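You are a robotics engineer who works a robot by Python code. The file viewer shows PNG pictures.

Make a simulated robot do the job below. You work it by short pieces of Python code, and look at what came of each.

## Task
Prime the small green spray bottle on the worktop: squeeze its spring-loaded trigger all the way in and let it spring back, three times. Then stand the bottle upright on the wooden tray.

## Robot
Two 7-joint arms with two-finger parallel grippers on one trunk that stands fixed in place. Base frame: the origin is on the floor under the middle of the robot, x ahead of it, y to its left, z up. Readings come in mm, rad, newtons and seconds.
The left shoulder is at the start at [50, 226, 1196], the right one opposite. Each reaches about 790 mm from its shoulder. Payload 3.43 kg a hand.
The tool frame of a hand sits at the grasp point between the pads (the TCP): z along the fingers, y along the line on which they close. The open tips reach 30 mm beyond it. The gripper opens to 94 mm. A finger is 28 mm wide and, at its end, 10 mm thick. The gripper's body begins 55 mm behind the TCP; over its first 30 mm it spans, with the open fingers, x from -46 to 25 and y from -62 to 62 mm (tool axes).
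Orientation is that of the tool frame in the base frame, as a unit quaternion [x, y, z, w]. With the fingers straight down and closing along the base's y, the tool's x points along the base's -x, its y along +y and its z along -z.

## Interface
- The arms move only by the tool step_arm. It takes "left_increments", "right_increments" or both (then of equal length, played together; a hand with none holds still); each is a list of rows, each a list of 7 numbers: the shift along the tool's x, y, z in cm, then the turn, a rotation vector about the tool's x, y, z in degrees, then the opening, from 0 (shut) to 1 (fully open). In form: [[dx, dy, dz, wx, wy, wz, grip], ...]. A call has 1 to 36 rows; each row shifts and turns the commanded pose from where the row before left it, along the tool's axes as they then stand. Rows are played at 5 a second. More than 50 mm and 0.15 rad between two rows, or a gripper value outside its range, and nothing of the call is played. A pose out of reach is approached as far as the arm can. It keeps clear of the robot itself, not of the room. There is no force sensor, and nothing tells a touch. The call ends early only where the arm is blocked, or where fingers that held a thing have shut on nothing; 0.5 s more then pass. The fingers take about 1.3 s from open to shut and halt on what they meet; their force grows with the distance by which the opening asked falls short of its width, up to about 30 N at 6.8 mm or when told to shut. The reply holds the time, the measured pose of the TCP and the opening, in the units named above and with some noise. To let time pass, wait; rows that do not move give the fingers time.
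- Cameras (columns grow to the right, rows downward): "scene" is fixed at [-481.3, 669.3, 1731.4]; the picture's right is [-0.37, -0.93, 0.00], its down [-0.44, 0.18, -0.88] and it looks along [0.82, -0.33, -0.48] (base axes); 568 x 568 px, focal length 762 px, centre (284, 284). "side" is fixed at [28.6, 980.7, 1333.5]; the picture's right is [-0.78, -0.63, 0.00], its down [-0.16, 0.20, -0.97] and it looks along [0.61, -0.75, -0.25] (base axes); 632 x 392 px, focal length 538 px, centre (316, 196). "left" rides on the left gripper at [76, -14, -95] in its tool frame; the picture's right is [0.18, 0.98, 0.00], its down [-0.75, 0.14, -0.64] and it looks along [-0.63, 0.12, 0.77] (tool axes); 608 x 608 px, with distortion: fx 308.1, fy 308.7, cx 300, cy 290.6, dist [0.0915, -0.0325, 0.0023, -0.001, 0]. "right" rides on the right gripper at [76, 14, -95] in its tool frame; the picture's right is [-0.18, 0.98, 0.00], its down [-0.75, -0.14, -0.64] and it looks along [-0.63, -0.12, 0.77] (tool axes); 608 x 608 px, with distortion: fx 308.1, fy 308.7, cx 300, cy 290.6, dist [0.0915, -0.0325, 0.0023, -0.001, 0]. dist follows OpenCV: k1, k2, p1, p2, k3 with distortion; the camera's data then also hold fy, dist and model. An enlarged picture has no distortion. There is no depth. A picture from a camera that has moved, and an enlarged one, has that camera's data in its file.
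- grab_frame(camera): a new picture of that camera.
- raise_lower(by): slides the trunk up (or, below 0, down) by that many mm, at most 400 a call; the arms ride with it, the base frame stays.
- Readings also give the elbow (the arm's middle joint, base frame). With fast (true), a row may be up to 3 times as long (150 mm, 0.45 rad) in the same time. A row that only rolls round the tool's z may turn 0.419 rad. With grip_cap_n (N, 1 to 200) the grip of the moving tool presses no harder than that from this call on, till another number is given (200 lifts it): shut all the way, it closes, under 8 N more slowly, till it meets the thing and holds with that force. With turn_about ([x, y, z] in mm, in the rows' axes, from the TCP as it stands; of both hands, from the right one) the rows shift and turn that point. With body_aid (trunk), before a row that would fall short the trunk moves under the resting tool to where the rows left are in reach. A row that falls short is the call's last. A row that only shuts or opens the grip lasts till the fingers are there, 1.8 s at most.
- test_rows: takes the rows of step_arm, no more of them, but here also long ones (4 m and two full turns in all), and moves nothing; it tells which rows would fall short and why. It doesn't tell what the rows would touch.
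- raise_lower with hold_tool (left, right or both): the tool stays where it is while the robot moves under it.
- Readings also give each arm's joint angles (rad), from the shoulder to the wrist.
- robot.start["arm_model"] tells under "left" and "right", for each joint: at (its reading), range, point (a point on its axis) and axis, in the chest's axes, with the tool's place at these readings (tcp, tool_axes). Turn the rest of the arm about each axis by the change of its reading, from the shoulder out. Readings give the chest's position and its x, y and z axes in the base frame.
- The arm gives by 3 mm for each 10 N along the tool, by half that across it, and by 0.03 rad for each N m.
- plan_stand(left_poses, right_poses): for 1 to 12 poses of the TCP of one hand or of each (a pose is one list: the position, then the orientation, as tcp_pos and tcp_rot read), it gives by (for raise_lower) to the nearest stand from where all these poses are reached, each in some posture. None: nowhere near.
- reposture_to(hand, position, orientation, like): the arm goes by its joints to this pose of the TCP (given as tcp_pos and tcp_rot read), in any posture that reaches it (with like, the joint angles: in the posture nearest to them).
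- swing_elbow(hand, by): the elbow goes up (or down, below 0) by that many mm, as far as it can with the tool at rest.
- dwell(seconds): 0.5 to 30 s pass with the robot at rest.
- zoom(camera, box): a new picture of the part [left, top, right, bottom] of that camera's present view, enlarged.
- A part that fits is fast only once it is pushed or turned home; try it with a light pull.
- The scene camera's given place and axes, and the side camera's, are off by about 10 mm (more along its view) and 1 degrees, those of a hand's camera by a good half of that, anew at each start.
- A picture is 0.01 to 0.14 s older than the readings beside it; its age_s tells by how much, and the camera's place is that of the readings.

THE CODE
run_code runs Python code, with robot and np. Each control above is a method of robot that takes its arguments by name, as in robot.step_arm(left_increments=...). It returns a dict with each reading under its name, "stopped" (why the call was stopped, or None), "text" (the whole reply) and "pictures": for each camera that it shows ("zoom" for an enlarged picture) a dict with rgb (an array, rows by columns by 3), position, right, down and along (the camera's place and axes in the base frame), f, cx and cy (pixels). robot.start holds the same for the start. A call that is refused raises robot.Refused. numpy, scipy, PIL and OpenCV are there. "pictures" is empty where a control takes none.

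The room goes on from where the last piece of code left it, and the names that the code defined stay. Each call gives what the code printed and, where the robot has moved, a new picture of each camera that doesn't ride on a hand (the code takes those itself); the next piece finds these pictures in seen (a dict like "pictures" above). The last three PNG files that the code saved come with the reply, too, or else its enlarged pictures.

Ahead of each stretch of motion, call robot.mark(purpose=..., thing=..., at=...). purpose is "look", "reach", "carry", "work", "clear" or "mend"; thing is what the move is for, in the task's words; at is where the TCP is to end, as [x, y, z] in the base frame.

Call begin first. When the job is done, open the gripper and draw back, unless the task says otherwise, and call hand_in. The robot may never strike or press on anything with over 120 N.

Request:
begin()

```text
The code runs in /workdir/runs/start0.
time_s: 0.0
left_tcp_pos: [275.1, 304.6, 1307.5]
left_tcp_rot: [0.0, 1.0, -0.001, 0.0]
left_grip_width: 94.1
left_joint angles: [0.093, 2.222, 0.607, 1.883, -0.681, 1.894, -2.492]
left_elbow: [48.0, 457.8, 1388.8]
right_tcp_pos: [283.8, 16.8, 1271.1]
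right_tcp_rot: [0.0, 1.0, 0.001, 0.0]
right_grip_width: 93.8
right_joint angles: [2.079, 0.154, -1.182, 1.679, -0.983, 1.923, -1.405]
right_elbow: [312.0, -255.5, 1349.9]
trunk travel left (down, up): [-223.0, 44.0]
chest position: [1.3, 0.5, 1195.1]
chest axes: [[1.0, 0.0, 0.0], [0.0, 1.0, 0.0], [0.0, 0.0, 1.0]]
at 0 s; pictures: scene, side
```

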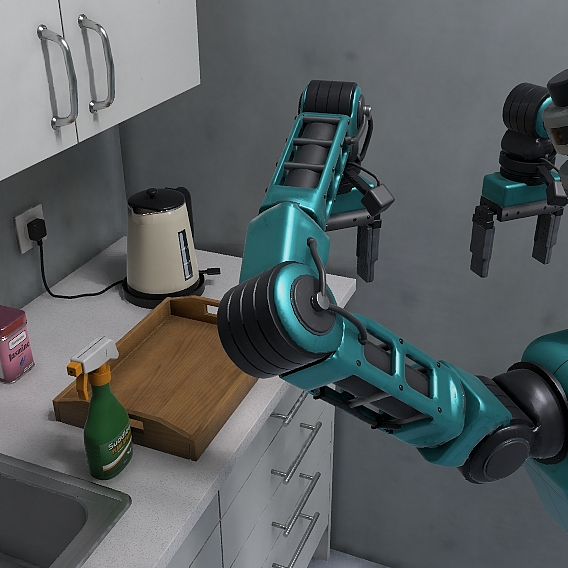

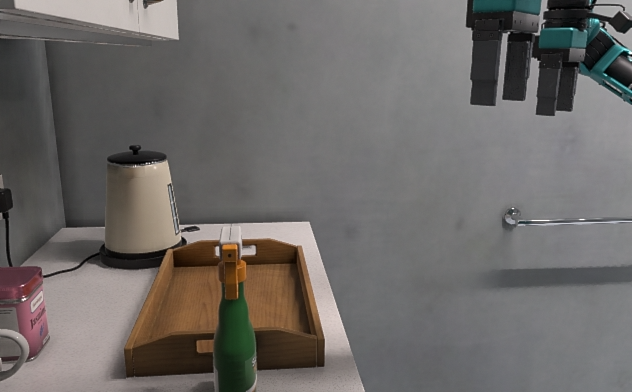

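```python
print(robot.start.keys())
for k,v in robot.start.items():
    if k not in('pictures',): print(k, v)
for c,p in robot.start['pictures'].items():
    print(c,{k:v for k,v in p.items() if k!='rgb'})
z1=robot.zoom(camera='scene',box=[30,320,200,490])
z2=robot.zoom(camera='side',box=[150,210,330,390])
print(z1['text'],z2['text'])
```

```text
dict_keys(['stopped', 'text', 'time_s', 'left_tcp_pos', 'left_tcp_rot', 'left_grip_width', 'left_joint angles', 'left_elbow', 'right_tcp_pos', 'right_tcp_rot', 'right_grip_width', 'right_joint angles', 'right_elbow', 'trunk travel left (down, up)', 'chest position', 'chest axes', 'pictures', 'arm_model'])
stopped None
text time_s: 0.0
left_tcp_pos: [275.1, 304.6, 1307.5]
left_tcp_rot: [0.0, 1.0, -0.001, 0.0]
left_grip_width: 94.1
left_joint angles: [0.093, 2.222, 0.607, 1.883, -0.681, 1.894, -2.492]
left_elbow: [48.0, 457.8, 1388.8]
right_tcp_pos: [283.8, 16.8, 1271.1]
right_tcp_rot: [0.0, 1.0, 0.001, 0.0]
right_grip_width: 93.8
right_joint angles: [2.079, 0.154, -1.182, 1.679, -0.983, 1.923, -1.405]
right_elbow: [312.0, -255.5, 1349.9]
trunk travel left (down, up): [-223.0, 44.0]
chest position: [1.3, 0.5, 1195.1]
chest axes: [[1.0, 0.0, 0.0], [0.0, 1.0, 0.0], [0.0, 0.0, 1.0]]
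time_s 0.0
left_tcp_pos [275.1, 304.6, 1307.5]
left_tcp_rot [0.0, 1.0, -0.001, 0.0]
left_grip_width 94.1
left_joint angles [0.093, 2.222, 0.607, 1.883, -0.681, 1.894, -2.492]
left_elbow [48.0, 457.8, 1388.8]
right_tcp_pos [283.8, 16.8, 1271.1]
right_tcp_rot [0.0, 1.0, 0.001, 0.0]
right_grip_width 93.8
right_joint angles [2.079, 0.154, -1.182, 1.679, -0.983, 1.923, -1.405]
right_elbow [312.0, -255.5, 1349.9]
trunk travel left (down, up) [-223.0, 44.0]
chest position [1.3, 0.5, 1195.1]
chest axes [[1.0, 0.0, 0.0], [0.0, 1.0, 0.0], [0.0, 0.0, 1.0]]
arm_model {'left': {'at': [0.0932, 2.22146, 0.60737, 1.88408, -0.68138, 1.89351, -2.49146], 'range': [[-1.15192, 2.96706], [-0.40143, 2.56563], [-2.56563, 2.56563], [0.03491, 2.51327], [-2.86234, 2.86234], [-2.00713, 2.00713], [-3.00197, 3.00197]], 'point': [[50.0, 161.2, 0.0], [50.0, 225.6, 0.0], [44.9, 298.1, 55.0], [48.4, 460.4, 193.8], [123.1, 419.4, 238.4], [274.0, 304.7, 301.7], [274.0, 304.7, 246.7]], 'axis': [[0.0, -1.0, 0.0], [0.9957, 0.0, 0.0931], [0.0564, -0.7957, -0.6031], [0.6291, 0.4974, -0.5974], [-0.7549, 0.5741, -0.317], [0.6053, 0.796, 0.0], [0.0, 0.0, 1.0]], 'slides': [False, False, False, False, False, False, False], 'tcp': [274.0, 304.7, 111.7], 'tool_axes': [[-1.0, 0.0, 0.0], [0.0, 1.0, 0.0], [0.0, 0.0, -1.0]]}, 'right': {'at': [2.07834, 0.15394, -1.18159, 1.67918, -0.98279, 1.92283, -1.40569], 'range': [[-1.15192, 2.96706], [-0.40143, 2.56563], [-2.56563, 2.56563], [0.03491, 2.51327], [-2.86234, 2.86234], [-2.00713, 2.00713], [-3.00197, 3.00197]], 'point': [[50.0, -161.2, 0.0], [50.0, -225.6, 0.0], [128.7, -239.6, 43.8], [311.2, -253.9, 153.9], [313.7, -167.9, 196.9], [283.0, 17.1, 266.1], [283.0, 17.2, 211.1]], 'axis': [[0.0, -1.0, 0.0], [0.486, 0.0, -0.874], [0.8636, -0.1533, 0.4802], [-0.5005, -0.375, 0.7803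], [-0.1536, 0.9255, 0.3463], [-0.9865, -0.1636, -0.0006], [0.0003, 0.0017, -1.0]], 'slides': [False, False, False, False, False, False, False], 'tcp': [283.1, 17.4, 76.1], 'tool_axes': [[-1.0, 0.0008, -0.0003], [0.0008, 1.0, 0.0017], [0.0003, 0.0017, -1.0]]}}
scene {'position': array([-481.3,  669.3, 1731.4]), 'right': array([-0.3733, -0.9277,  0.    ]), 'down': array([-0.4417,  0.1778, -0.8793]), 'along': array([ 0.8158, -0.3283, -0.4762]), 'f': 762.1, 'cx': 284.0, 'cy': 284.0, 'age_s': 0.023}
right {'position': array([ 208.1,   31.3, 1365. ]), 'right': array([0.186 , 0.9826, 0.0029]), 'down': array([ 0.7539, -0.1445,  0.6409]), 'along': array([ 0.6301, -0.117 , -0.7677]), 'f': 308.1, 'cx': 300.0, 'cy': 290.6, 'fy': 308.7, 'dist': array([ 0.0915, -0.0325,  0.0023, -0.001 ,  0.    ]), 'model': 'radial', 'age_s': 0.043}
left {'position': array([ 198.2,  290.8, 1402.2]), 'right': array([-0.1847,  0.9828,  0.0027]), 'down': array([0.7544, 0.14  , 0.6413]), 'along': array([ 0.6299,  0.1205, -0.7673]), 'f': 308.1, 'cx': 300.0, 'cy': 290.6, 'fy': 308.7, 'dist': array([ 0.0915, -0.0325,  0.0023, -0.001 ,  0.    ]), 'model': 'radial', 'age_s': 0.027}
side {'position': array([  28.6,  980.7, 1333.5]), 'right': array([-0.7783, -0.6279,  0.    ]), 'down': array([-0.1593,  0.1974, -0.9673]), 'along': array([ 0.6074, -0.7529, -0.2536]), 'f': 538.5, 'cx': 316.0, 'cy': 196.0, 'age_s': 0.049}
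3.34 times; it has an f, cx and cy of its own 2.18 times; it has an f, cx and cy of its own
at 0 s; pictures: 002_zoom.png, 003_zoom.png
```

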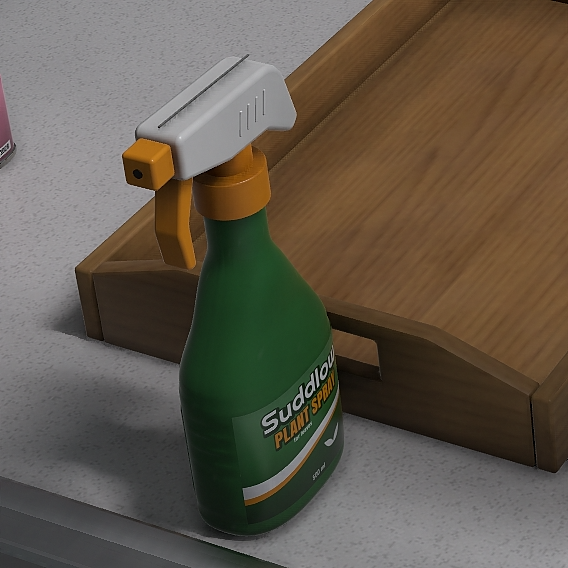

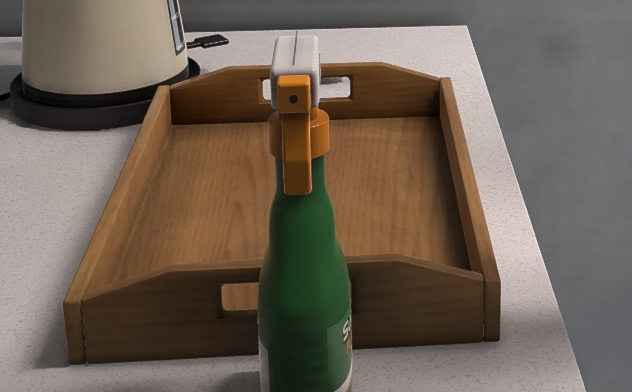

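```python
from PIL import Image
def save(p,name,scale=1):
    im=Image.fromarray(np.asarray(p['rgb']).astype('uint8'))
    if scale!=1: im=im.resize((int(im.width*scale),int(im.height*scale)),Image.LANCZOS)
    im.save(name)
S0=robot.start['pictures']
save(S0['left'],'l.png');save(S0['right'],'r.png')
Z1=z1['pictures']['zoom'];Z2=z2['pictures']['zoom']
z3=robot.zoom(camera='scene',box=[50,325,145,420]);Z3=z3['pictures']['zoom']
save(Z3,'z3.png',1.5)
```

```text
at 0 s; pictures: l.png, r.png, z3.png
```

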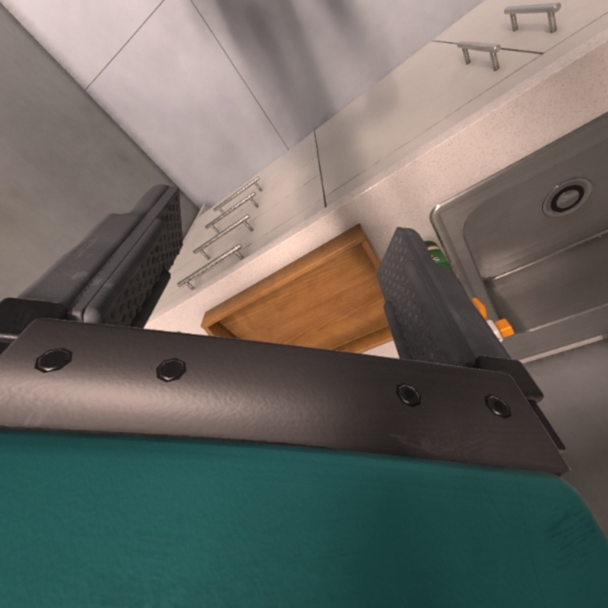

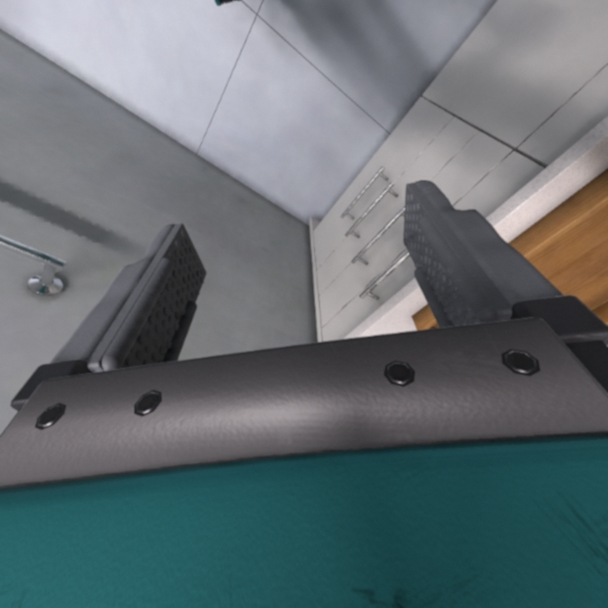

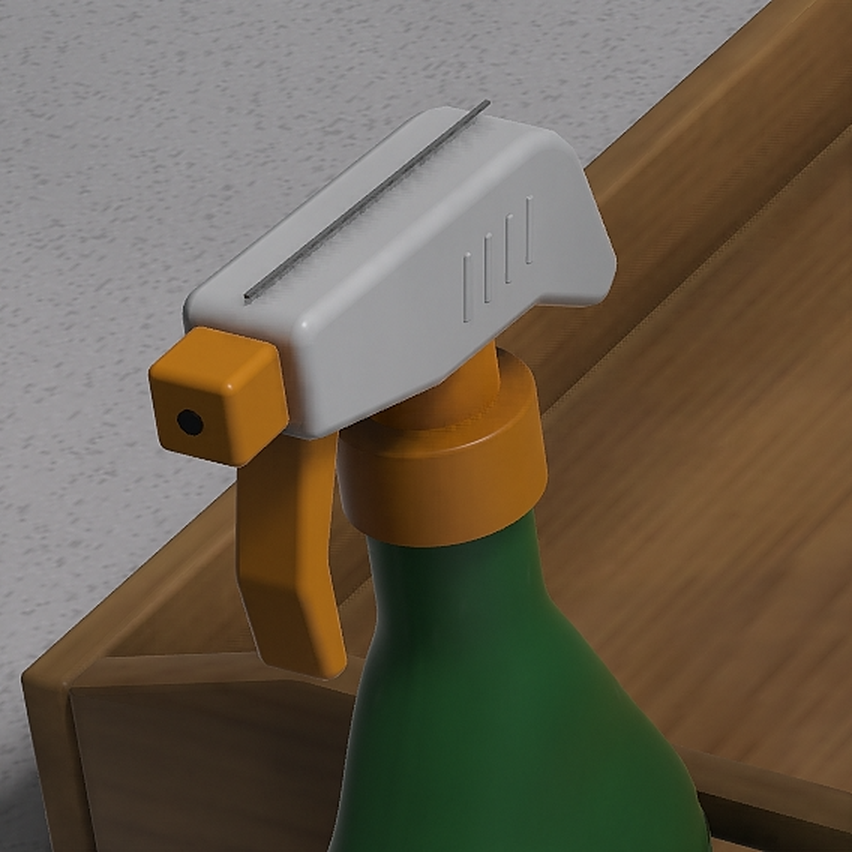

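```python
import cv2
from scipy.spatial.transform import Rotation as Rot
def ray(p,u,v):
    if 'dist' in p and p['dist'] is not None and np.any(p['dist']):
        K=np.array([[p['f'],0,p['cx']],[0,p.get('fy',p['f']),p['cy']],[0,0,1]])
        x,y=cv2.undistortPoints(np.array([[[u,v]]],float),K,np.array(p['dist'],float))[0,0]
    else:
        x,y=(u-p['cx'])/p['f'],(v-p['cy'])/p.get('fy',p['f'])
    d=np.array(p['along'])+x*np.array(p['right'])+y*np.array(p['down'])
    return np.array(p['position'],float),d/np.linalg.norm(d)
def tri(*rs):
    A=np.zeros((3,3));b=np.zeros(3)
    for o,d in rs:
        M=np.eye(3)-np.outer(d,d);A+=M;b+=M@o
    X=np.linalg.solve(A,b)
    return X,[round(float(np.linalg.norm(np.cross(X-o,d))),1) for o,d in rs]
def onz(r,z):
    o,d=r;return o+d*(z-o[2])/d[2]
def proj(p,X):
    X=np.array(X,float)-p['position']
    c=np.array([X@p['right'],X@p['down'],X@p['along']])
    if 'dist' in p and p['dist'] is not None and np.any(p['dist']):
        K=np.array([[p['f'],0,p['cx']],[0,p.get('fy',p['f']),p['cy']],[0,0,1]])
        return cv2.projectPoints(c[None],np.zeros(3),np.zeros(3),K,np.array(p['dist'],float))[0][0,0]
    return np.array([p['cx']+p['f']*c[0]/c[2],p['cy']+p.get('fy',p['f'])*c[1]/c[2]])
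np.set_printoptions(precision=3,suppress=True)
Z4=robot.zoom(camera='side',box=[180,218,290,308])['pictures']['zoom']
Z5=robot.zoom(camera='scene',box=[40,270,290,520])['pictures']['zoom']
Z6=robot.zoom(camera='left',box=[400,210,550,360])['pictures']['zoom']
for Z in (Z1,Z2,Z3,Z4,Z5,Z6): print({k:v for k,v in Z.items() if k!='rgb'},Z['rgb'].shape)
save(Z4,'z4.png',2);save(Z5,'z5.png',1.5);save(Z6,'z6.png')
```

```text
{'position': array([-481.3,  669.3, 1731.4]), 'right': array([-0.373, -0.928,  0.   ]), 'down': array([-0.442,  0.178, -0.879]), 'along': array([ 0.816, -0.328, -0.476]), 'f': 2546.4, 'cx': 848.7, 'cy': -120.3, 'age_s': 0.023} (568, 568, 3)
{'position': array([  28.6,  980.7, 1333.5]), 'right': array([-0.778, -0.628,  0.   ]), 'down': array([-0.159,  0.197, -0.967]), 'along': array([ 0.607, -0.753, -0.254]), 'f': 1172.7, 'cx': 481.5, 'cy': -30.5, 'age_s': 0.049} (392, 632, 3)
{'position': array([-481.3,  669.3, 1731.4]), 'right': array([-0.373, -0.928,  0.   ]), 'down': array([-0.442,  0.178, -0.879]), 'along': array([ 0.816, -0.328, -0.476]), 'f': 4556.7, 'cx': 1399.1, 'cy': -245.1, 'age_s': 0.023} (568, 568, 3)
{'position': array([  28.6,  980.7, 1333.5]), 'right': array([-0.778, -0.628,  0.   ]), 'down': array([-0.159,  0.197, -0.967]), 'along': array([ 0.607, -0.753, -0.254]), 'f': 2345.5, 'cx': 668.8, 'cy': -95.8, 'age_s': 0.049} (392, 632, 3)
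{'position': array([-481.3,  669.3, 1731.4]), 'right': array([-0.373, -0.928,  0.   ]), 'down': array([-0.442,  0.178, -0.879]), 'along': array([ 0.816, -0.328, -0.476]), 'f': 1731.5, 'cx': 554.4, 'cy': 31.8, 'age_s': 0.023} (568, 568, 3)
{'position': array([ 198.2,  290.8, 1402.2]), 'right': array([-0.185,  0.983,  0.003]), 'down': array([0.754, 0.14 , 0.641]), 'along': array([ 0.63 ,  0.12 , -0.767]), 'f': 1266.9, 'cx': -393.0, 'cy': 327.2, 'age_s': 0.027} (608, 608, 3)
at 0 s; pictures: z4.png, z5.png, z6.png
```

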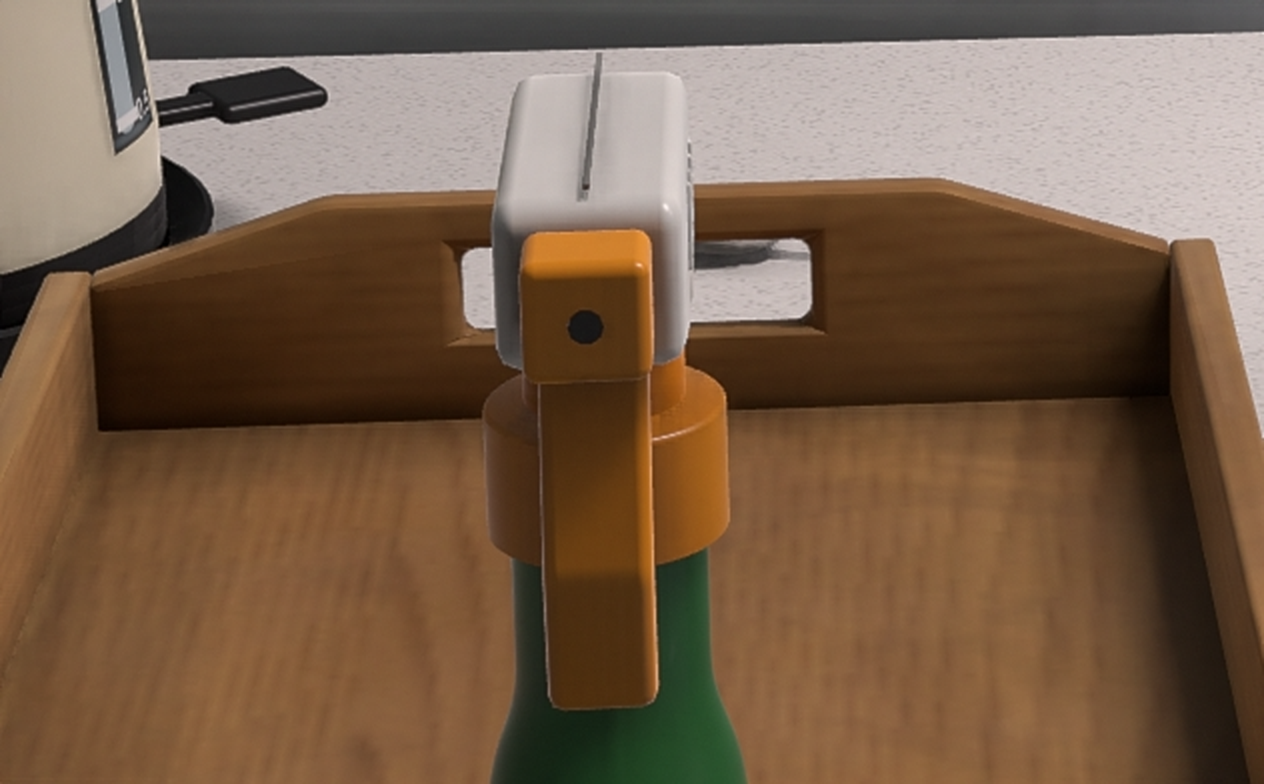

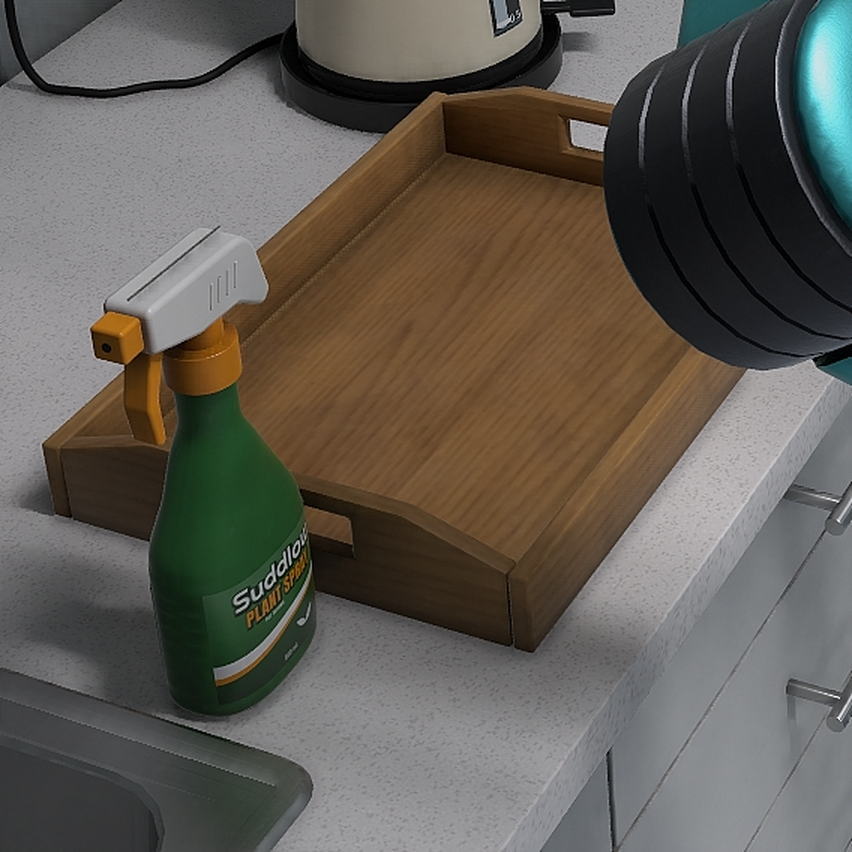

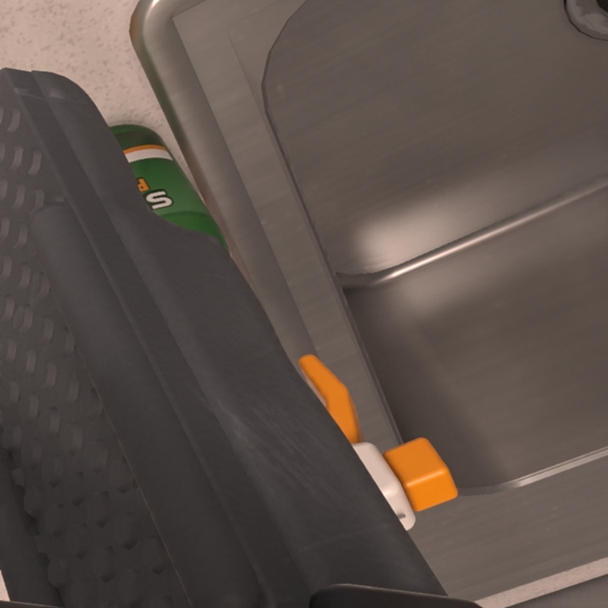

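```python
def T(a,b,c=None):
    rs=[ray(Z3,a[0]/1.5,a[1]/1.5),ray(Z4,b[0]/2,b[1]/2)]
    if c: rs.append(ray(Z6,*c))
    return tri(*rs)
print('hole',T((190,422),(585,327)))
print('ridge front',T((247,297),(585,188)))
print('ridge back',T((488,102),(599,55)))
print('trig tip near',T((335,678),(652,706)),T((335,678),(652,706),(307,358)))
print('trig tip far',T((263,661),(552,705)))
print('trig bend near',T((314,591),(652,573)))
print('nozzle top front near',T((230,387),(641,264)),T((230,387),(641,264),(447,474)))
print('collar', T((443,490),(606,490)))
# tray
def T2(a,b,c=None):
    rs=[ray(Z5,a[0]/1.5,a[1]/1.5),ray(Z2,*b)]
    if c: rs.append(ray(S0['left'],*c))
    return tri(*rs)
print('near-right bottom',T2((531,652),(499,340)),T2((531,652),(499,340),(359,224)))
print('near-left bottom',T2((54,513),(69,364)))
print('near-left top',T2((43,444),(64,303)))
print('far-left top',T2((438,92),(164,86)))
print('far-left floor',T2((446,153),(172,125)))
print('near-right top',T2((523,572),(499,281)))
```

```text
hole (array([ 437.253,  618.374, 1124.137]), [2.9, 2.9])
ridge front (array([ 449.871,  606.311, 1136.181]), [2.8, 2.8])
ridge back (array([ 497.458,  560.74 , 1132.999]), [2.6, 2.6])
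trig tip near (array([ 446.14 ,  601.919, 1064.599]), [3.1, 3.1]) (array([ 450.096,  598.88 , 1060.266]), [3.1, 4.7, 3.3])
trig tip far (array([ 453.57 ,  612.105, 1066.008]), [3.5, 3.5])
trig bend near (array([ 443.293,  603.404, 1084.331]), [3.3, 3.3])
nozzle top front near (array([ 433.805,  611.927, 1131.244]), [2.9, 2.9]) (array([ 437.84 ,  609.038, 1127.339]), [2.8, 4.6, 3.3])
collar (array([ 477.714,  578.688, 1076.65 ]), [5.3, 5.3])
near-right bottom (array([439.402, 450.92 , 907.304]), [3.5, 3.5]) (array([440.851, 447.416, 903.404]), [3.5, 5.2, 4.6])
near-left bottom (array([621.37 , 645.368, 913.339]), [4.5, 4.5])
near-left top (array([620.951, 644.89 , 955.593]), [4.0, 4.0])
far-left top (array([884.699, 378.339, 958.032]), [2.2, 2.2])
far-left floor (array([875.21 , 378.85 , 921.535]), [3.3, 3.3])
near-right top (array([440.254, 451.677, 951.875]), [1.4, 1.4])
at 0 s; pictures: none, as the robot has not moved
```

```python
F1=robot.zoom(camera='side',box=[455,40,595,127])['pictures']['zoom']
F2=robot.zoom(camera='scene',box=[458,185,568,295])['pictures']['zoom']
F3=robot.zoom(camera='scene',box=[310,190,410,290])['pictures']['zoom']
save(F1,'f1.png',2);save(F2,'f2.png',1.5);save(F3,'f3.png',1.5)
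```

```text
at 0 s; pictures: f1.png, f2.png, f3.png
```

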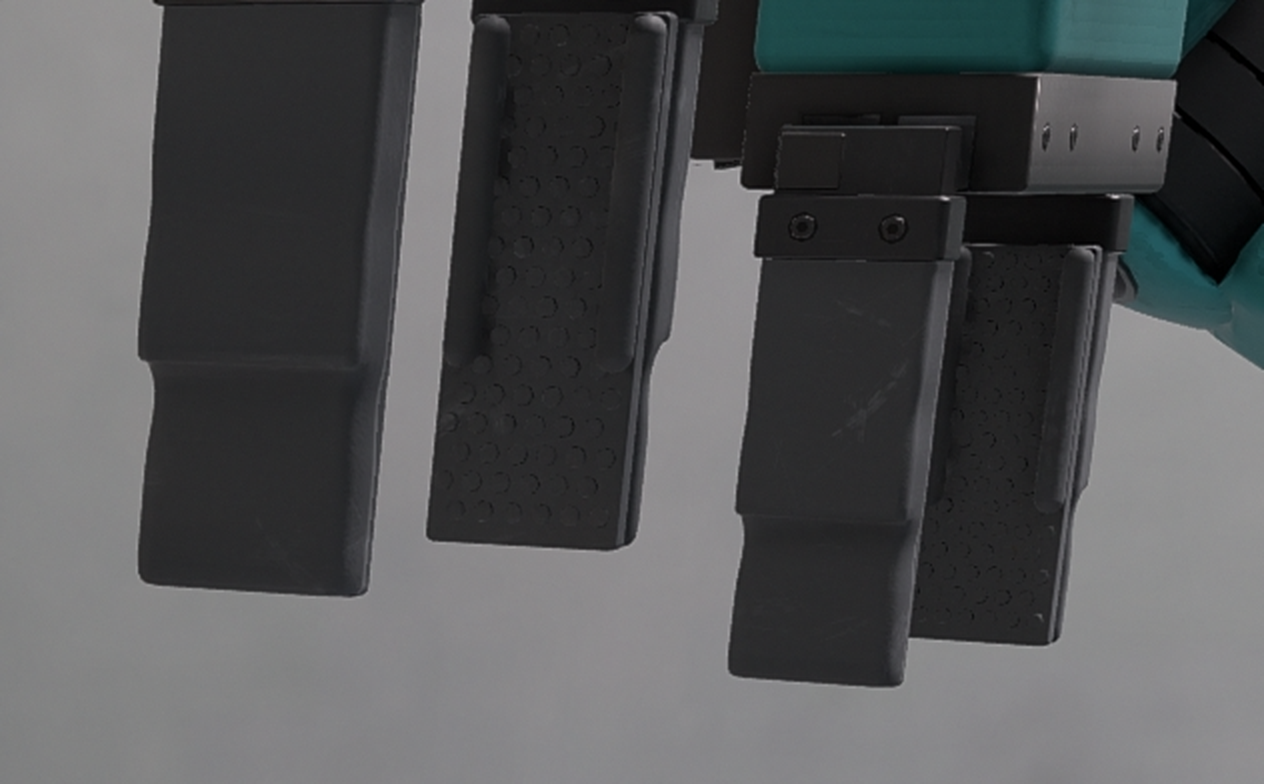

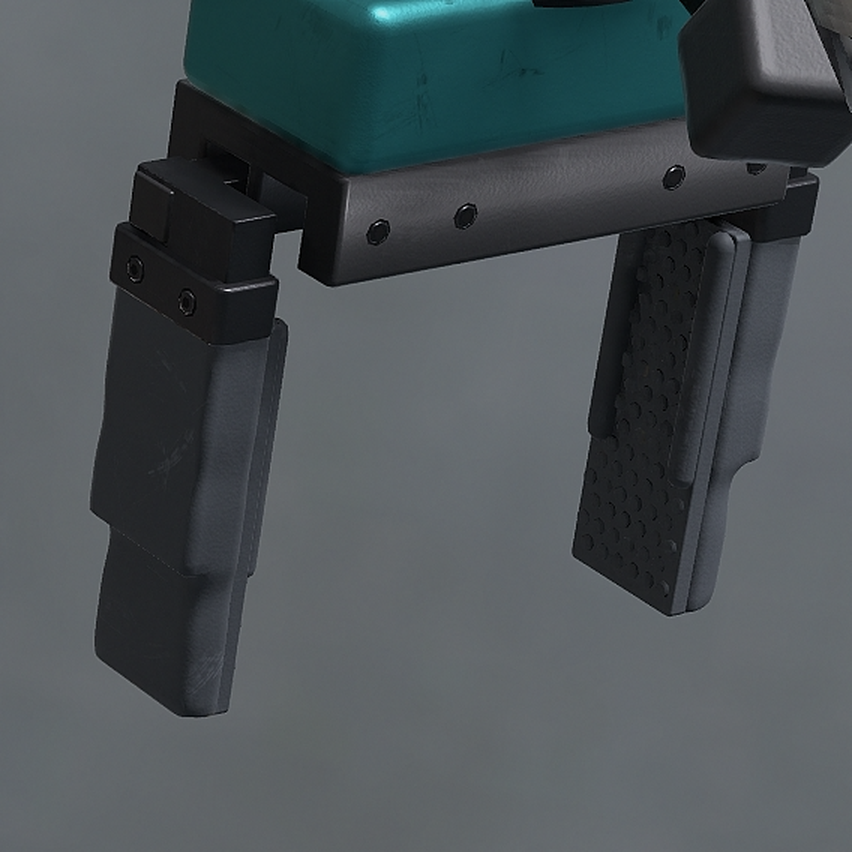

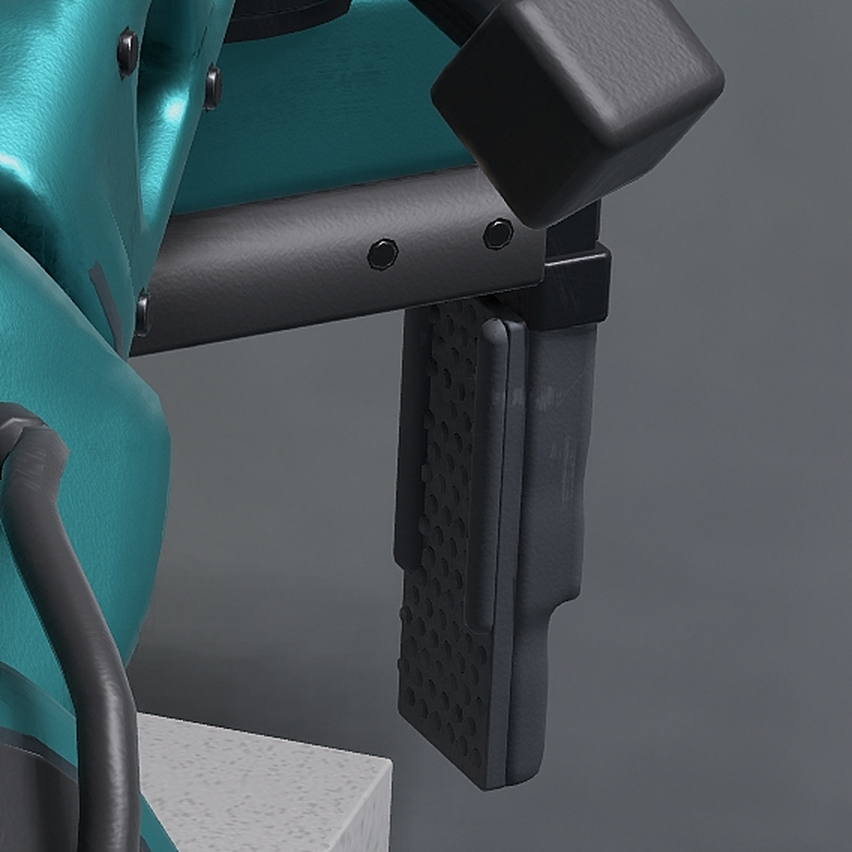

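```python
from scipy.optimize import least_squares
L=np.array([274.6,304.6,1307.2]);Rr=np.array([283.5,17.1,1271.1])
# (cam, pic, u, v, known point)
known=[('side',F1,426/2,541/2,L+[14,-47,-30]),('side',F1,618/2,549/2,L+[-14,-47,-30]),
('scene',F3,398/1.5,711/1.5,L+[14,-47,-30]),('scene',F3,485/1.5,791/1.5,L+[-14,-47,-30]),
('side',F1,136/2,584/2,L+[14,57,-30]),('side',F1,369/2,592/2,L+[-14,47,-30]),
('scene',F2,572/1.5,553/1.5,Rr+[14,-47,-30]),('scene',F2,669/1.5,616/1.5,Rr+[-14,-47,-30]),('side',F1,1049/2,645/2,Rr+[-14,-47,-30]),
('scene',F2,229/1.5,711/1.5,Rr+[-14,47,-30]),('side',F1,726/2,677/2,Rr+[14,57,-30])]
for c,p,u,v,X in known: print(c,(proj(p,X)-[u,v])/p['f']*np.linalg.norm(X-p['position']))
def o3(a):return('scene',Z3,a[0]/1.5,a[1]/1.5)
def o4(a):return('side',Z4,a[0]/2,a[1]/2)
def o5(a):return('scene',Z5,a[0]/1.5,a[1]/1.5)
def o2(a):return('side',Z2,a[0],a[1])
pts={'hole':[o3((190,422)),o4((585,327))],
'ridgeF':[o3((247,297)),o4((585,188))],'ridgeB':[o3((488,102)),o4((599,55))],
'tipN':[o3((335,678)),o4((652,706)),('left',Z6,310,357)],'tipF':[o3((263,661)),o4((552,705))],
'bendN':[o3((314,591)),o4((652,573))],
'nozN':[o3((230,387)),o4((641,264)),('left',Z6,447,474)],
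'tNRb':[o5((531,652)),o2((499,340)),('left',S0['left'],359,224)],'tNLb':[o5((54,513)),o2((69,364))],
'tNLt':[o5((43,444)),o2((64,303))],'tFLt':[o5((435,91)),o4((48,273))],'tFLf':[o5((446,153)),o4((99,431))],'tNRt':[o5((525,570)),o2((500,281))],
'corner':[('scene',F3,392/1.5,759/1.5),o2((467,26))]}
cams=['scene','side','left']
def corr(p,d,hand=False):
    q=dict(p);B=np.array([p['right'],p['down'],p['along']]).T
    B2=B@Rot.from_rotvec(d[3:]).as_matrix()
    q['position']=np.array(p['position'])+B@d[:3]
    q['right'],q['down'],q['along']=B2.T
    return q
def BA():
    names=list(pts)
    X0=np.concatenate([np.zeros(6*len(cams))]+[tri(*[ray(p,u,v) for c,p,u,v in pts[n]])[0] for n in names])
    def res(x):
        D={c:x[6*i:6*i+6] for i,c in enumerate(cams)};P={n:x[6*len(cams)+3*i:][:3] for i,n in enumerate(names)}
        r=[]
        for c in cams:
            s=1 if c!='left' else .55
            r+=list(D[c][:3]/(np.array([7,7,12])*s))+list(D[c][3:]/(0.012*s))
        def e(c,p,u,v,X,s):
            q=corr(p,D[c]);return list((proj(q,X)-[u,v])/p['f']*np.linalg.norm(X-p['position'])/s)
        for c,p,u,v,X in known:r+=e(c,p,u,v,X,1.0)
        for n in names:
            for c,p,u,v in pts[n]:r+=e(c,p,u,v,P[n],max(0.7,1.2*np.linalg.norm(P[n]-p['position'])/p['f']))
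        for a,b in [('tNRb','tNLb'),('tNRb','corner'),('tNLt','tFLt'),('tNLt','tNRt'),('ridgeF','ridgeB'),('tipN','tipF')]: r.append((P[a][2]-P[b][2])/1.0)
        return np.array(r)
    s=least_squares(res,X0,x_scale='jac');x=s.x
    return {c:x[6*i:6*i+6] for i,c in enumerate(cams)},{n:x[6*len(cams)+3*i:][:3] for i,n in enumerate(names)},s
D,P,s=BA()
print(D,s.cost);print(s.fun.round(1))
for n in P:print(n,P[n])
```

```text
side [ 4.27  -2.142]
side [ 4.312 -1.868]
scene [ 1.073 -0.334]
scene [ 0.887 -0.069]
side [ 4.097 -1.132]
side [ 4.782 -1.314]
scene [0.747 2.725]
scene [0.97  2.802]
side [ 6.622 -2.901]
scene [2.202 1.826]
side [ 6.266 -2.034]
{'scene': array([-1.538, -0.647,  4.386,  0.   ,  0.003,  0.008]), 'side': array([ 1.078,  1.418, -1.466,  0.001,  0.004, -0.006]), 'left': array([ 3.564,  1.536,  0.533, -0.001,  0.006,  0.003])} 14.651022437885787
[-0.2 -0.1  0.4  0.   0.3  0.7  0.2  0.2 -0.1  0.1  0.4 -0.5  0.9  0.4
  0.1 -0.2  0.9  0.5 -0.4 -0.5 -0.5 -0.1 -0.3 -0.5 -0.3 -0.2  0.  -0.1
  0.5 -0.1 -0.7  0.2 -0.2  0.2  0.   0.5  1.1  0.1  0.5  0.5 -0.  -0.
  0.   0.   0.6  0.2 -0.5  0.8 -0.6 -0.2  0.5 -0.8 -0.3  0.   0.2 -0.3
 -0.  -0.   0.1 -0.3 -0.   0.5 -0.1 -0.4  0.2  0.3 -0.2 -0.1  0.2  0.1
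 -0.1  0.1  0.1 -0.9  0.3  0.5  0.9  0.   0.6 -0.3 -0.3  0.7 -0.1  0.
  0.  -0.1  0.1 -0.1 -0.   0.1 -0.1 -0.3  0.1  0.2  0.5  2.5 -1.1 -2.1
 -0.1  0.   0.3 -0.4 -0.6  0.3 -0.1  0.1  1.4 -0.4]
hole [ 437.784  614.969 1124.258]
ridgeF [ 451.623  602.3   1135.284]
ridgeB [ 496.808  557.485 1133.908]
tipN [ 444.86   599.341 1065.861]
tipF [ 453.507  608.964 1066.27 ]
bendN [ 442.886  600.411 1084.912]
nozN [ 434.058  608.625 1131.497]
tNRb [433.987 450.989 912.004]
tNLb [622.341 641.3   912.623]
tNLt [621.38  641.08  955.481]
tFLt [890.828 373.489 955.629]
tFLf [874.47  373.966 921.177]
tNRt [435.623 450.302 955.408]
corner [880.678 -60.179 911.735]
at 0 s; pictures: none, as the robot has not moved
```

```python
cZ3=corr(Z3,D['scene']);cZ1=corr(Z1,D['scene']);cZ4=corr(Z4,D['side']);cZ2=corr(Z2,D['side'])
def vplane(p,u,v):
    o,d=ray(p,u,v);n=np.array([-d[1],d[0]]);n/=np.linalg.norm(n);return n,n@o[:2]
def circ(l1,r1,l2,r2):
    A=[];b=[]
    for (p,u,v),sg in((l1,1),(r1,-1),(l2,1),(r2,-1)):
        n,c=vplane(p,u,v);A.append([n[0],n[1],sg]);b.append(c)
    x=np.linalg.lstsq(np.array(A),np.array(b),rcond=None);return x[0],np.array(A)@x[0]-b
print('collar',circ((cZ3,340/1.5,500/1.5),(cZ3,548/1.5,470/1.5),(cZ4,485/2,520/2),(cZ4,730/2,510/2)))
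print('neck',circ((cZ3,373/1.5,580/1.5),(cZ3,541/1.5,555/1.5),(cZ4,514/2,620/2),(cZ4,710/2,620/2)))
C=circ((cZ3,340/1.5,500/1.5),(cZ3,548/1.5,470/1.5),(cZ4,485/2,520/2),(cZ4,730/2,510/2))[0][:2]
n=P['hole'][:2]-C;n/=np.linalg.norm(n);print(n,np.degrees(np.arctan2(n[1],n[0])))
n2=P['ridgeF']-P['ridgeB'];print(np.degrees(np.arctan2(n2[1],n2[0])))
N=np.array([*n,0]);A=np.array([n[1],-n[0],0]);C3=np.array([*C,0])
for k in['hole','ridgeF','ridgeB','tipN','tipF','bendN','nozN','tNRb','tNLb','tFLt','corner']:print(k,(P[k]-C3)@N,(P[k]-C3)@A,P[k][2])
def B(s,a,z):return C3+s*N+a*A+[0,0,z]
def overlay(p,curves,name,sc=2):
    im=cv2.resize(np.asarray(p['rgb']).astype('uint8'),None,fx=sc,fy=sc,interpolation=cv2.INTER_CUBIC)
    im=(255*(im/255.)**0.7).astype('uint8')
    for cv in curves:
        q=np.array([proj(p,X)*sc for X in cv])
        cv2.polylines(im,[np.round(q*8).astype(np.int32)],False,(255,0,255),1,cv2.LINE_AA,3)
    Image.fromarray(im).save(name)
def ell(a,b,z,e=2,s0=0):
    t=np.linspace(0,2*np.pi,80);f=lambda x:np.sign(x)*abs(x)**(2/e)
    return[B(s0+a*f(np.cos(x)),b*f(np.sin(x)),z) for x in t]
cv=[ell(16.7,16.7,1092),ell(16.7,16.7,1076),ell(13.5,13.5,1055),ell(38,26,915),ell(38,26,1000)]
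overlay(cZ1,cv,'o1.png');overlay(cZ2,cv,'o2.png')
```

```text
collar (array([479.905, 574.459,  16.697]), array([-0.022,  0.021,  0.022, -0.021]))
neck (array([479.89 , 574.353,  13.508]), array([-0.103,  0.099,  0.102, -0.101]))
[-0.721  0.693] 136.116983943832
135.2354635050386
hole 58.441159180176705 1.5778768979386923e-15 1124.2584294097437
ridgeF 39.68449737007877 0.46177275853273625 1135.284340407549
ridgeB -23.94905477236157 -0.517334319814913 1133.9083094805096
tipN 42.507432025723396 -6.359587207668718 1065.8609253013365
tipF 42.94524441518092 6.571042003725974 1066.269889109139
bendN 44.67205948900538 -6.956561908096942 1084.9122987747087
nozN 56.72891322141751 -7.155137513460472 1131.4965129644963
tNRb -52.492115684135925 -120.82142991984439 912.00410332026
tNLb -56.327894778000456 146.91134377778062 912.6232535863271
tFLt -435.48489109733555 139.99636411870887 955.6291563970553
corner -728.7830783827219 -179.60848752723794 911.7350553794271
at 0 s; pictures: o1.png, o2.png
```

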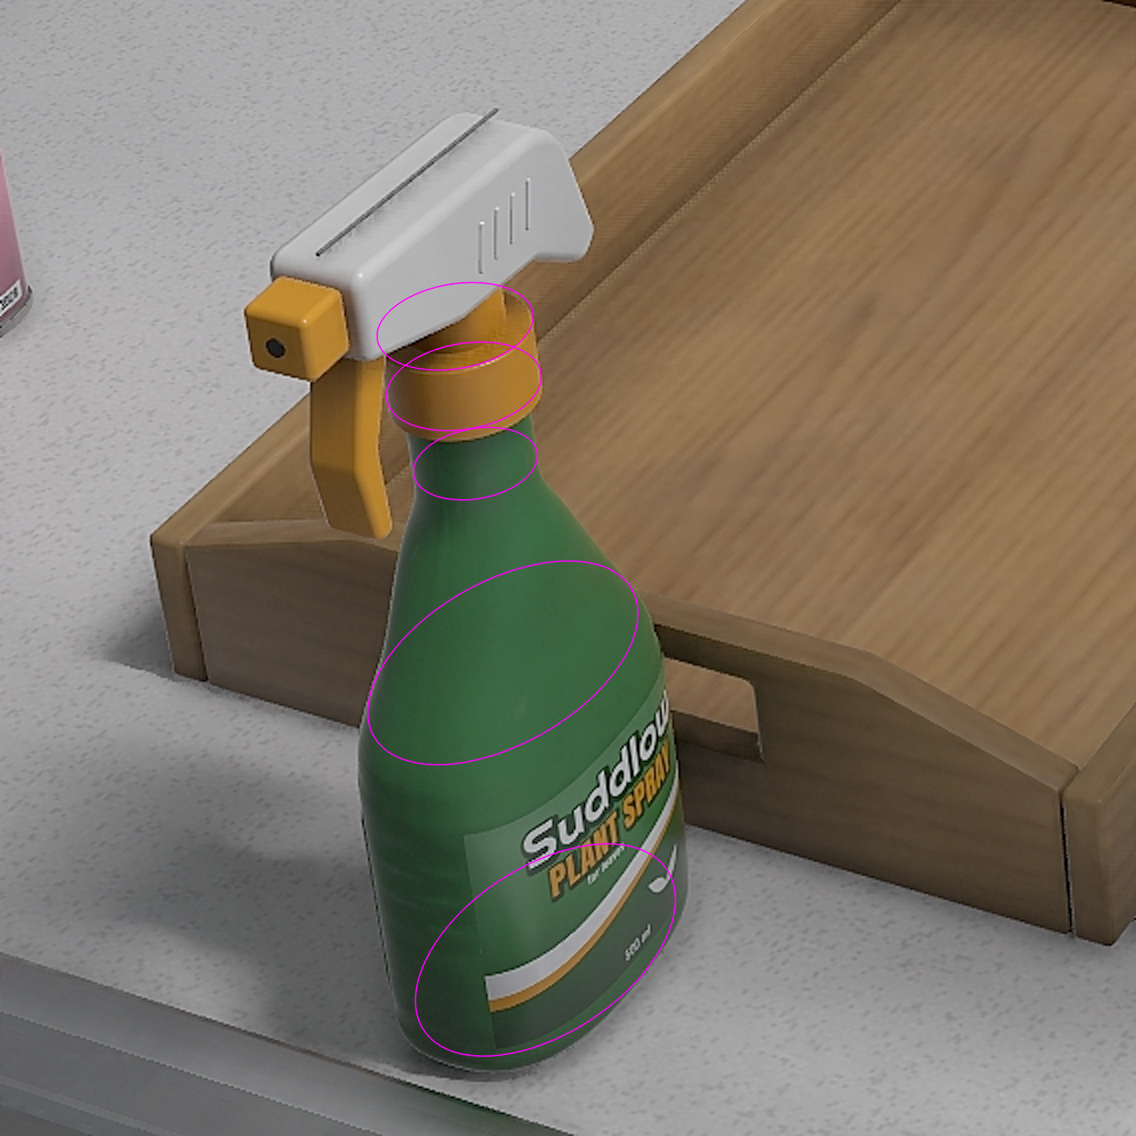

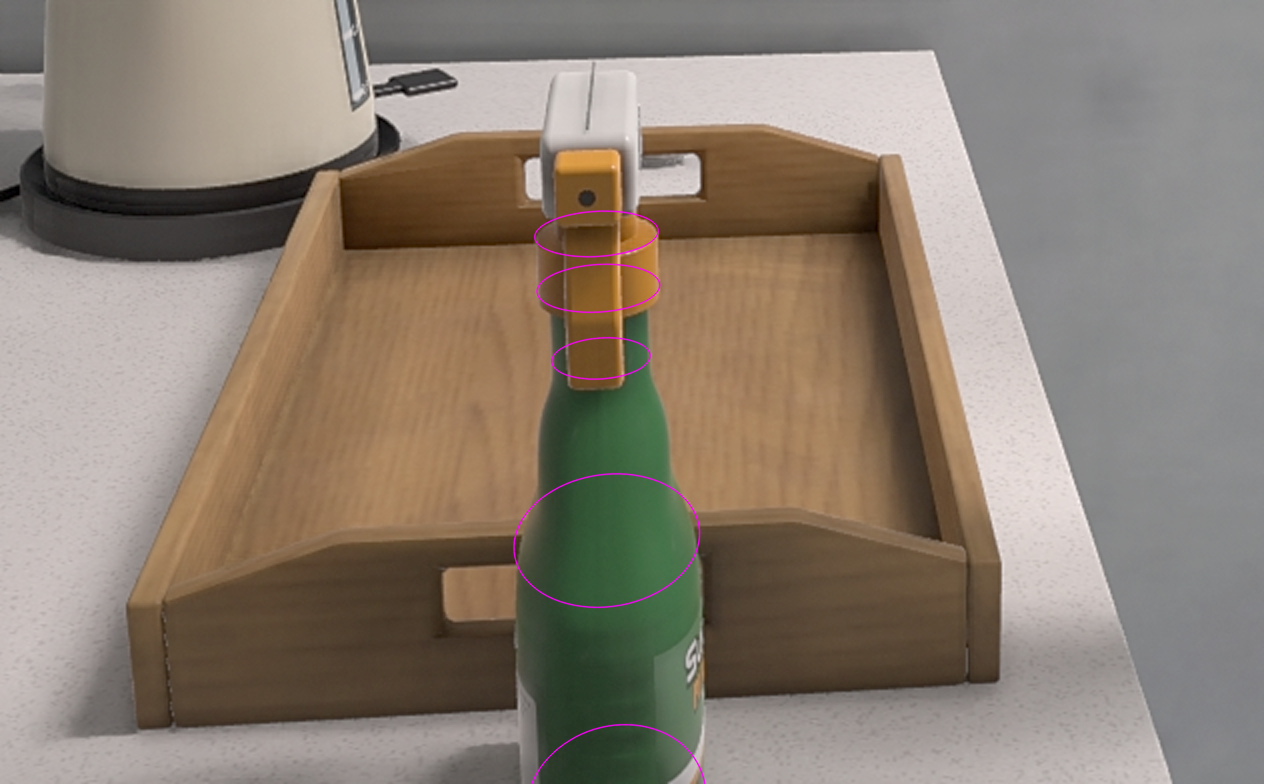

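```python
from scipy.spatial.transform import Slerp
ang=np.radians(135.9);N=np.array([np.cos(ang),np.sin(ang),0]);A=np.array([N[1],-N[0],0]);UP=np.array([0,0,1.])
def mkR(x,z):return Rot.from_matrix(np.array([x,np.cross(z,x),z]).T)
Rdown=mkR(-UP,A);Rup=mkR(UP,A)
def rows_from(p0,R0,way):
    rows=[]
    for p,R,g in way:
        d=R0.inv().apply(p-p0)/10;w=np.degrees((R0.inv()*R).as_rotvec())
        rows.append([*map(float,d),*map(float,w),float(np.clip(g/94,0,1))]);p0,R0=p,R
    return rows
def ease(n,r=0.25):
    t=(np.arange(n)+.5)/n;v=np.minimum(1,np.minimum(t,1-t)/r);return np.cumsum(v)/v.sum()
def bez(Ps,t):
    Ps=[np.array(p,float) for p in Ps]
    while len(Ps)>1:Ps=[a+(b-a)*t for a,b in zip(Ps,Ps[1:])]
    return Ps[0]
p0=np.array(robot.start['left_tcp_pos']);R0=Rot.from_quat(robot.start['left_tcp_rot'])
pre=B(14.4,-85,1070)
for nm,Rg,nn in(('down',Rdown,18),('up',Rup,30)):
    sl=Slerp([0,1],Rot.concatenate([R0,Rg]));print(nm,(R0.inv()*Rg).magnitude())
    way=[(bez([p0,B(14.4,-170,1075),pre],t),sl(min(t,1)),94-14*t) for t in ease(nn)]
    rows=rows_from(p0,R0,way+[(B(14,-16,1070),Rg,80),(B(0,-16,1082),Rg,40),(B(0,-16,1170),Rg,40),(B(-200,-16,1170),Rg,40),(B(-200,-16,1091),Rg,40),(B(-200,-120,1110),Rg,40)])
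    print(robot.test_rows(left_increments=rows))
# cabinet corner
print(tri(ray(corr(S0['scene'],D['scene']),200,84),ray(corr(S0['side'],D['side']),178,40)))
```

```text
down 1.7241592305749633
{'stopped': None, 'text': 'left hand would fall short: row 13, 14, 15, 16, 17, 18, 19, 20, 21, 22, 23, 24 (row 13: joint 5 at its end (1 is at the shoulder); short by 16.0 mm and 0.105 rad; another posture of the arm reaches the last pose; with body_aid the robot looks for a place from which the rows are in reach)', 'left hand would fall short': 'row 13, 14, 15, 16, 17, 18, 19, 20, 21, 22, 23, 24 (row 13: joint 5 at its end (1 is at the shoulder); short by 16.0 mm and 0.105 rad; another posture of the arm reaches the last pose; with body_aid the robot looks for a place from which the rows are in reach)', 'pictures': {}}
up 2.584269216941318
{'stopped': None, 'text': 'left hand would fall short: row 12, 13, 14, 15, 16, 17, 18, 19, 20, 21, 22, 23, 24, 25, 26, 27, 28, 29, 30, 31, 32, 33, 34, 35, 36 (row 12: joint 6, 7 at its end (1 is at the shoulder); short by 18.0 mm and 0.105 rad; another posture of the arm reaches the last pose; with body_aid the robot looks for a place from which the rows are in reach)', 'left hand would fall short': 'row 12, 13, 14, 15, 16, 17, 18, 19, 20, 21, 22, 23, 24, 25, 26, 27, 28, 29, 30, 31, 32, 33, 34, 35, 36 (row 12: joint 6, 7 at its end (1 is at the shoulder); short by 18.0 mm and 0.105 rad; another posture of the arm reaches the last pose; with body_aid the robot looks for a place from which the rows are in reach)', 'pictures': {}}
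(array([ 980.903,  251.663, 1362.374]), [0.3, 0.3])
at 0 s; pictures: scene, side
```

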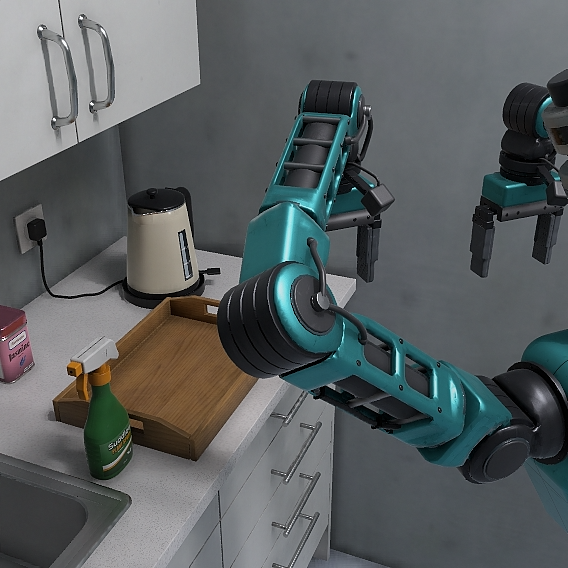

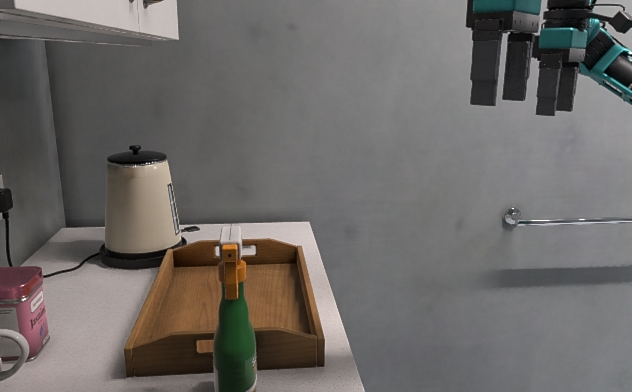

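```python
M=robot.start['arm_model']['left'];q0=np.array(M['at']);rng=np.array(M['range']);chest=np.array([0.5,0,1195.5])
PT=np.array(M['point']);AX=np.array(M['axis']);AX/=np.linalg.norm(AX,axis=1)[:,None]
def fk(q,full=False):
    R=np.eye(3);t=np.zeros(3);js=[]
    for i in range(7):
        js.append(R@PT[i]+t+chest)
        Ri=Rot.from_rotvec(AX[i]*(q[i]-q0[i])).as_matrix()
        t=t+R@(PT[i]-Ri@PT[i]);R=R@Ri
    p=R@np.array(M['tcp'])+t+chest;Rt=Rot.from_matrix(R@np.array(M['tool_axes']).T)
    return (p,Rt,js) if full else (p,Rt)
def ik(p,R,qs,qref=None,w=0.5):
    qref=qs if qref is None else qref
    def f(q):
        a,b=fk(q);return np.r_[a-p,300*(b*R.inv()).as_rotvec(),w*(q-qref)]
    s=least_squares(f,np.clip(qs,rng[:,0]+.03,rng[:,1]-.03),bounds=(rng[:,0]+.02,rng[:,1]-.02),max_nfev=60)
    return s.x,np.linalg.norm(s.fun[:6])
rs=np.random.RandomState(0)
for nm,Rg in(('down',Rdown),('up',Rup)):
    sols=[]
    for i in range(14):
        q,e=ik(pre,Rg,rs.uniform(rng[:,0],rng[:,1]),q0,3)
        if e<1 and not any(np.abs(q-s).max()<.25 for s in sols):sols.append(q)
    for q in sols:print(nm,q,np.linalg.norm(q-q0).round(2),fk(q,1)[2][3])
```

```text
down [ 0.438 -0.333  0.966  2.203  0.124 -0.68  -0.642] 4.19 [185.031 142.004 935.49 ]
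down [ 0.032  1.677 -0.588  2.203 -0.31  -1.48   2.079] 5.85 [  66.471  528.859 1217.158]
down [ 1.611 -0.381  2.095  2.203  0.509 -1.121 -2.05 ] 4.7 [ 339.081  128.603 1197.198]
up [0.015 0.113 0.572 2.204 2.811 0.755 0.334] 5.1 [ 71.738 270.681 895.152]
up [-0.115  1.709 -0.462  2.203 -0.295 -1.491 -1.025] 3.91 [  72.112  527.714 1226.33 ]
up [-0.167  0.437  0.421  2.203 -0.473 -0.903 -2.334] 3.36 [ 23.291 361.49  924.418]
up [ 0.523 -0.381  1.047  2.202  0.196 -0.696  2.348] 6.18 [203.241 128.601 950.647]
up [ 2.095  0.076  2.546  2.203  0.372 -1.421  0.45 ] 5.76 [ 320.264  259.82  1332.415]
at 0 s; pictures: none, as the robot has not moved
```

```python
for qs in ([-0.115,1.709,-0.462,2.203,-0.295,-1.491,-1.025],[-0.2,1.1,0,2.2,-0.45,-1.2,-1.6],[0.1,1.1,0.2,2.2,-0.45,-1.2,-1.6]):
    qg,e=ik(pre,Rup,np.array(qs));print(qg,e)
    way=[]
    for t in ease(30,0.18):
        p,R,js=fk(q0+(qg-q0)*t,1);way.append((p,R,94-14*t))
    for i in range(2,30,3):
        p,R,_=way[i];print(p,R.apply([0,0,1]),round((p-C3)@N),round((p-C3)@A))
    rows=rows_from(p0,R0,way+[(B(14,-16,1070),Rup,80),(B(0,-16,1082),Rup,40),(B(0,-16,1170),Rup,40),(B(-200,-16,1170),Rup,40),(B(-200,-16,1091),Rup,40),(B(-200,-120,1110),Rup,40)])
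    print(max(np.radians(np.linalg.norm(r[3:6])) for r in rows))
    print(robot.test_rows(left_increments=rows)['text'])
```

```text
[-0.115  1.71  -0.463  2.203 -0.295 -1.491 -1.024] 6.943522015855308e-06
[ 291.234  295.458 1296.095] [ 0.043 -0.091 -0.995] -59 -332
[ 339.926  270.36  1271.278] [ 0.182 -0.341 -0.922] -111 -316
[ 396.784  252.634 1254.686] [ 0.376 -0.558 -0.74 ] -164 -289
[ 449.448  257.273 1244.904] [ 0.589 -0.632 -0.503] -199 -249
[ 492.312  287.642 1231.871] [ 0.794 -0.543 -0.274] -209 -197
[ 517.113  340.129 1207.583] [ 0.946 -0.308 -0.104] -190 -142
[ 515.485  405.024 1169.468] [ 1.     0.023 -0.016] -143 -97
[ 482.309  469.155 1121.803] [0.925 0.38  0.004] -75 -74
[ 431.52   512.204 1082.094] [ 0.766  0.643 -0.   ] -9 -78
[ 410.412  523.439 1070.   ] [0.696 0.718 0.   ] 14 -85
0.16263427390304502
every row is in reach
[-0.455  1.047  0.262  2.204 -0.488 -1.224 -1.663] 0.0010407799676454051
[ 290.863  295.724 1296.417] [ 0.047 -0.102 -0.994] -58 -332
[ 336.742  268.901 1275.013] [ 0.184 -0.392 -0.901] -110 -319
[ 387.674  246.528 1267.728] [ 0.357 -0.657 -0.664] -162 -300
[ 433.966  246.9   1271.572] [ 0.544 -0.764 -0.348] -195 -267
[ 472.879  275.701 1272.87 ] [ 0.731 -0.682 -0.038] -203 -219
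[ 498.202  330.114 1258.348] [ 0.885 -0.426  0.187] -183 -163
[ 501.734  399.511 1219.749] [ 0.961 -0.054  0.27 ] -137 -110
[ 476.152  468.215 1156.954] [0.915 0.348 0.203] -71 -79
[ 430.54   512.626 1092.62 ] [0.768 0.638 0.059] -8 -79
[ 410.413  523.439 1070.   ] [0.696 0.718 0.   ] 14 -85
0.16022653894745284
every row is in reach
[-0.423  0.985  0.27   2.204 -0.497 -1.192 -1.725] 0.0011215821007542251
[ 290.63   296.025 1296.559] [ 0.047 -0.104 -0.994] -58 -332
[ 335.88   269.952 1275.784] [ 0.186 -0.397 -0.899] -108 -319
[ 386.06   248.339 1269.631] [ 0.359 -0.664 -0.656] -160 -300
[ 431.544  249.441 1274.82 ] [ 0.544 -0.77  -0.333] -191 -267
[ 469.693  278.922 1277.339] [ 0.728 -0.686 -0.014] -198 -219
[ 494.559  333.768 1263.493] [ 0.879 -0.426  0.214] -178 -163
[ 498.279  403.024 1224.607] [ 0.954 -0.051  0.297] -132 -110
[ 473.801  470.677 1160.254] [0.909 0.352 0.222] -68 -79
[ 429.848  513.376 1093.597] [0.766 0.64  0.065] -7 -79
[ 410.413  523.439 1070.   ] [0.696 0.718 0.   ] 14 -85
0.16032917863690957
every row is in reach
at 0 s; pictures: scene, side
```

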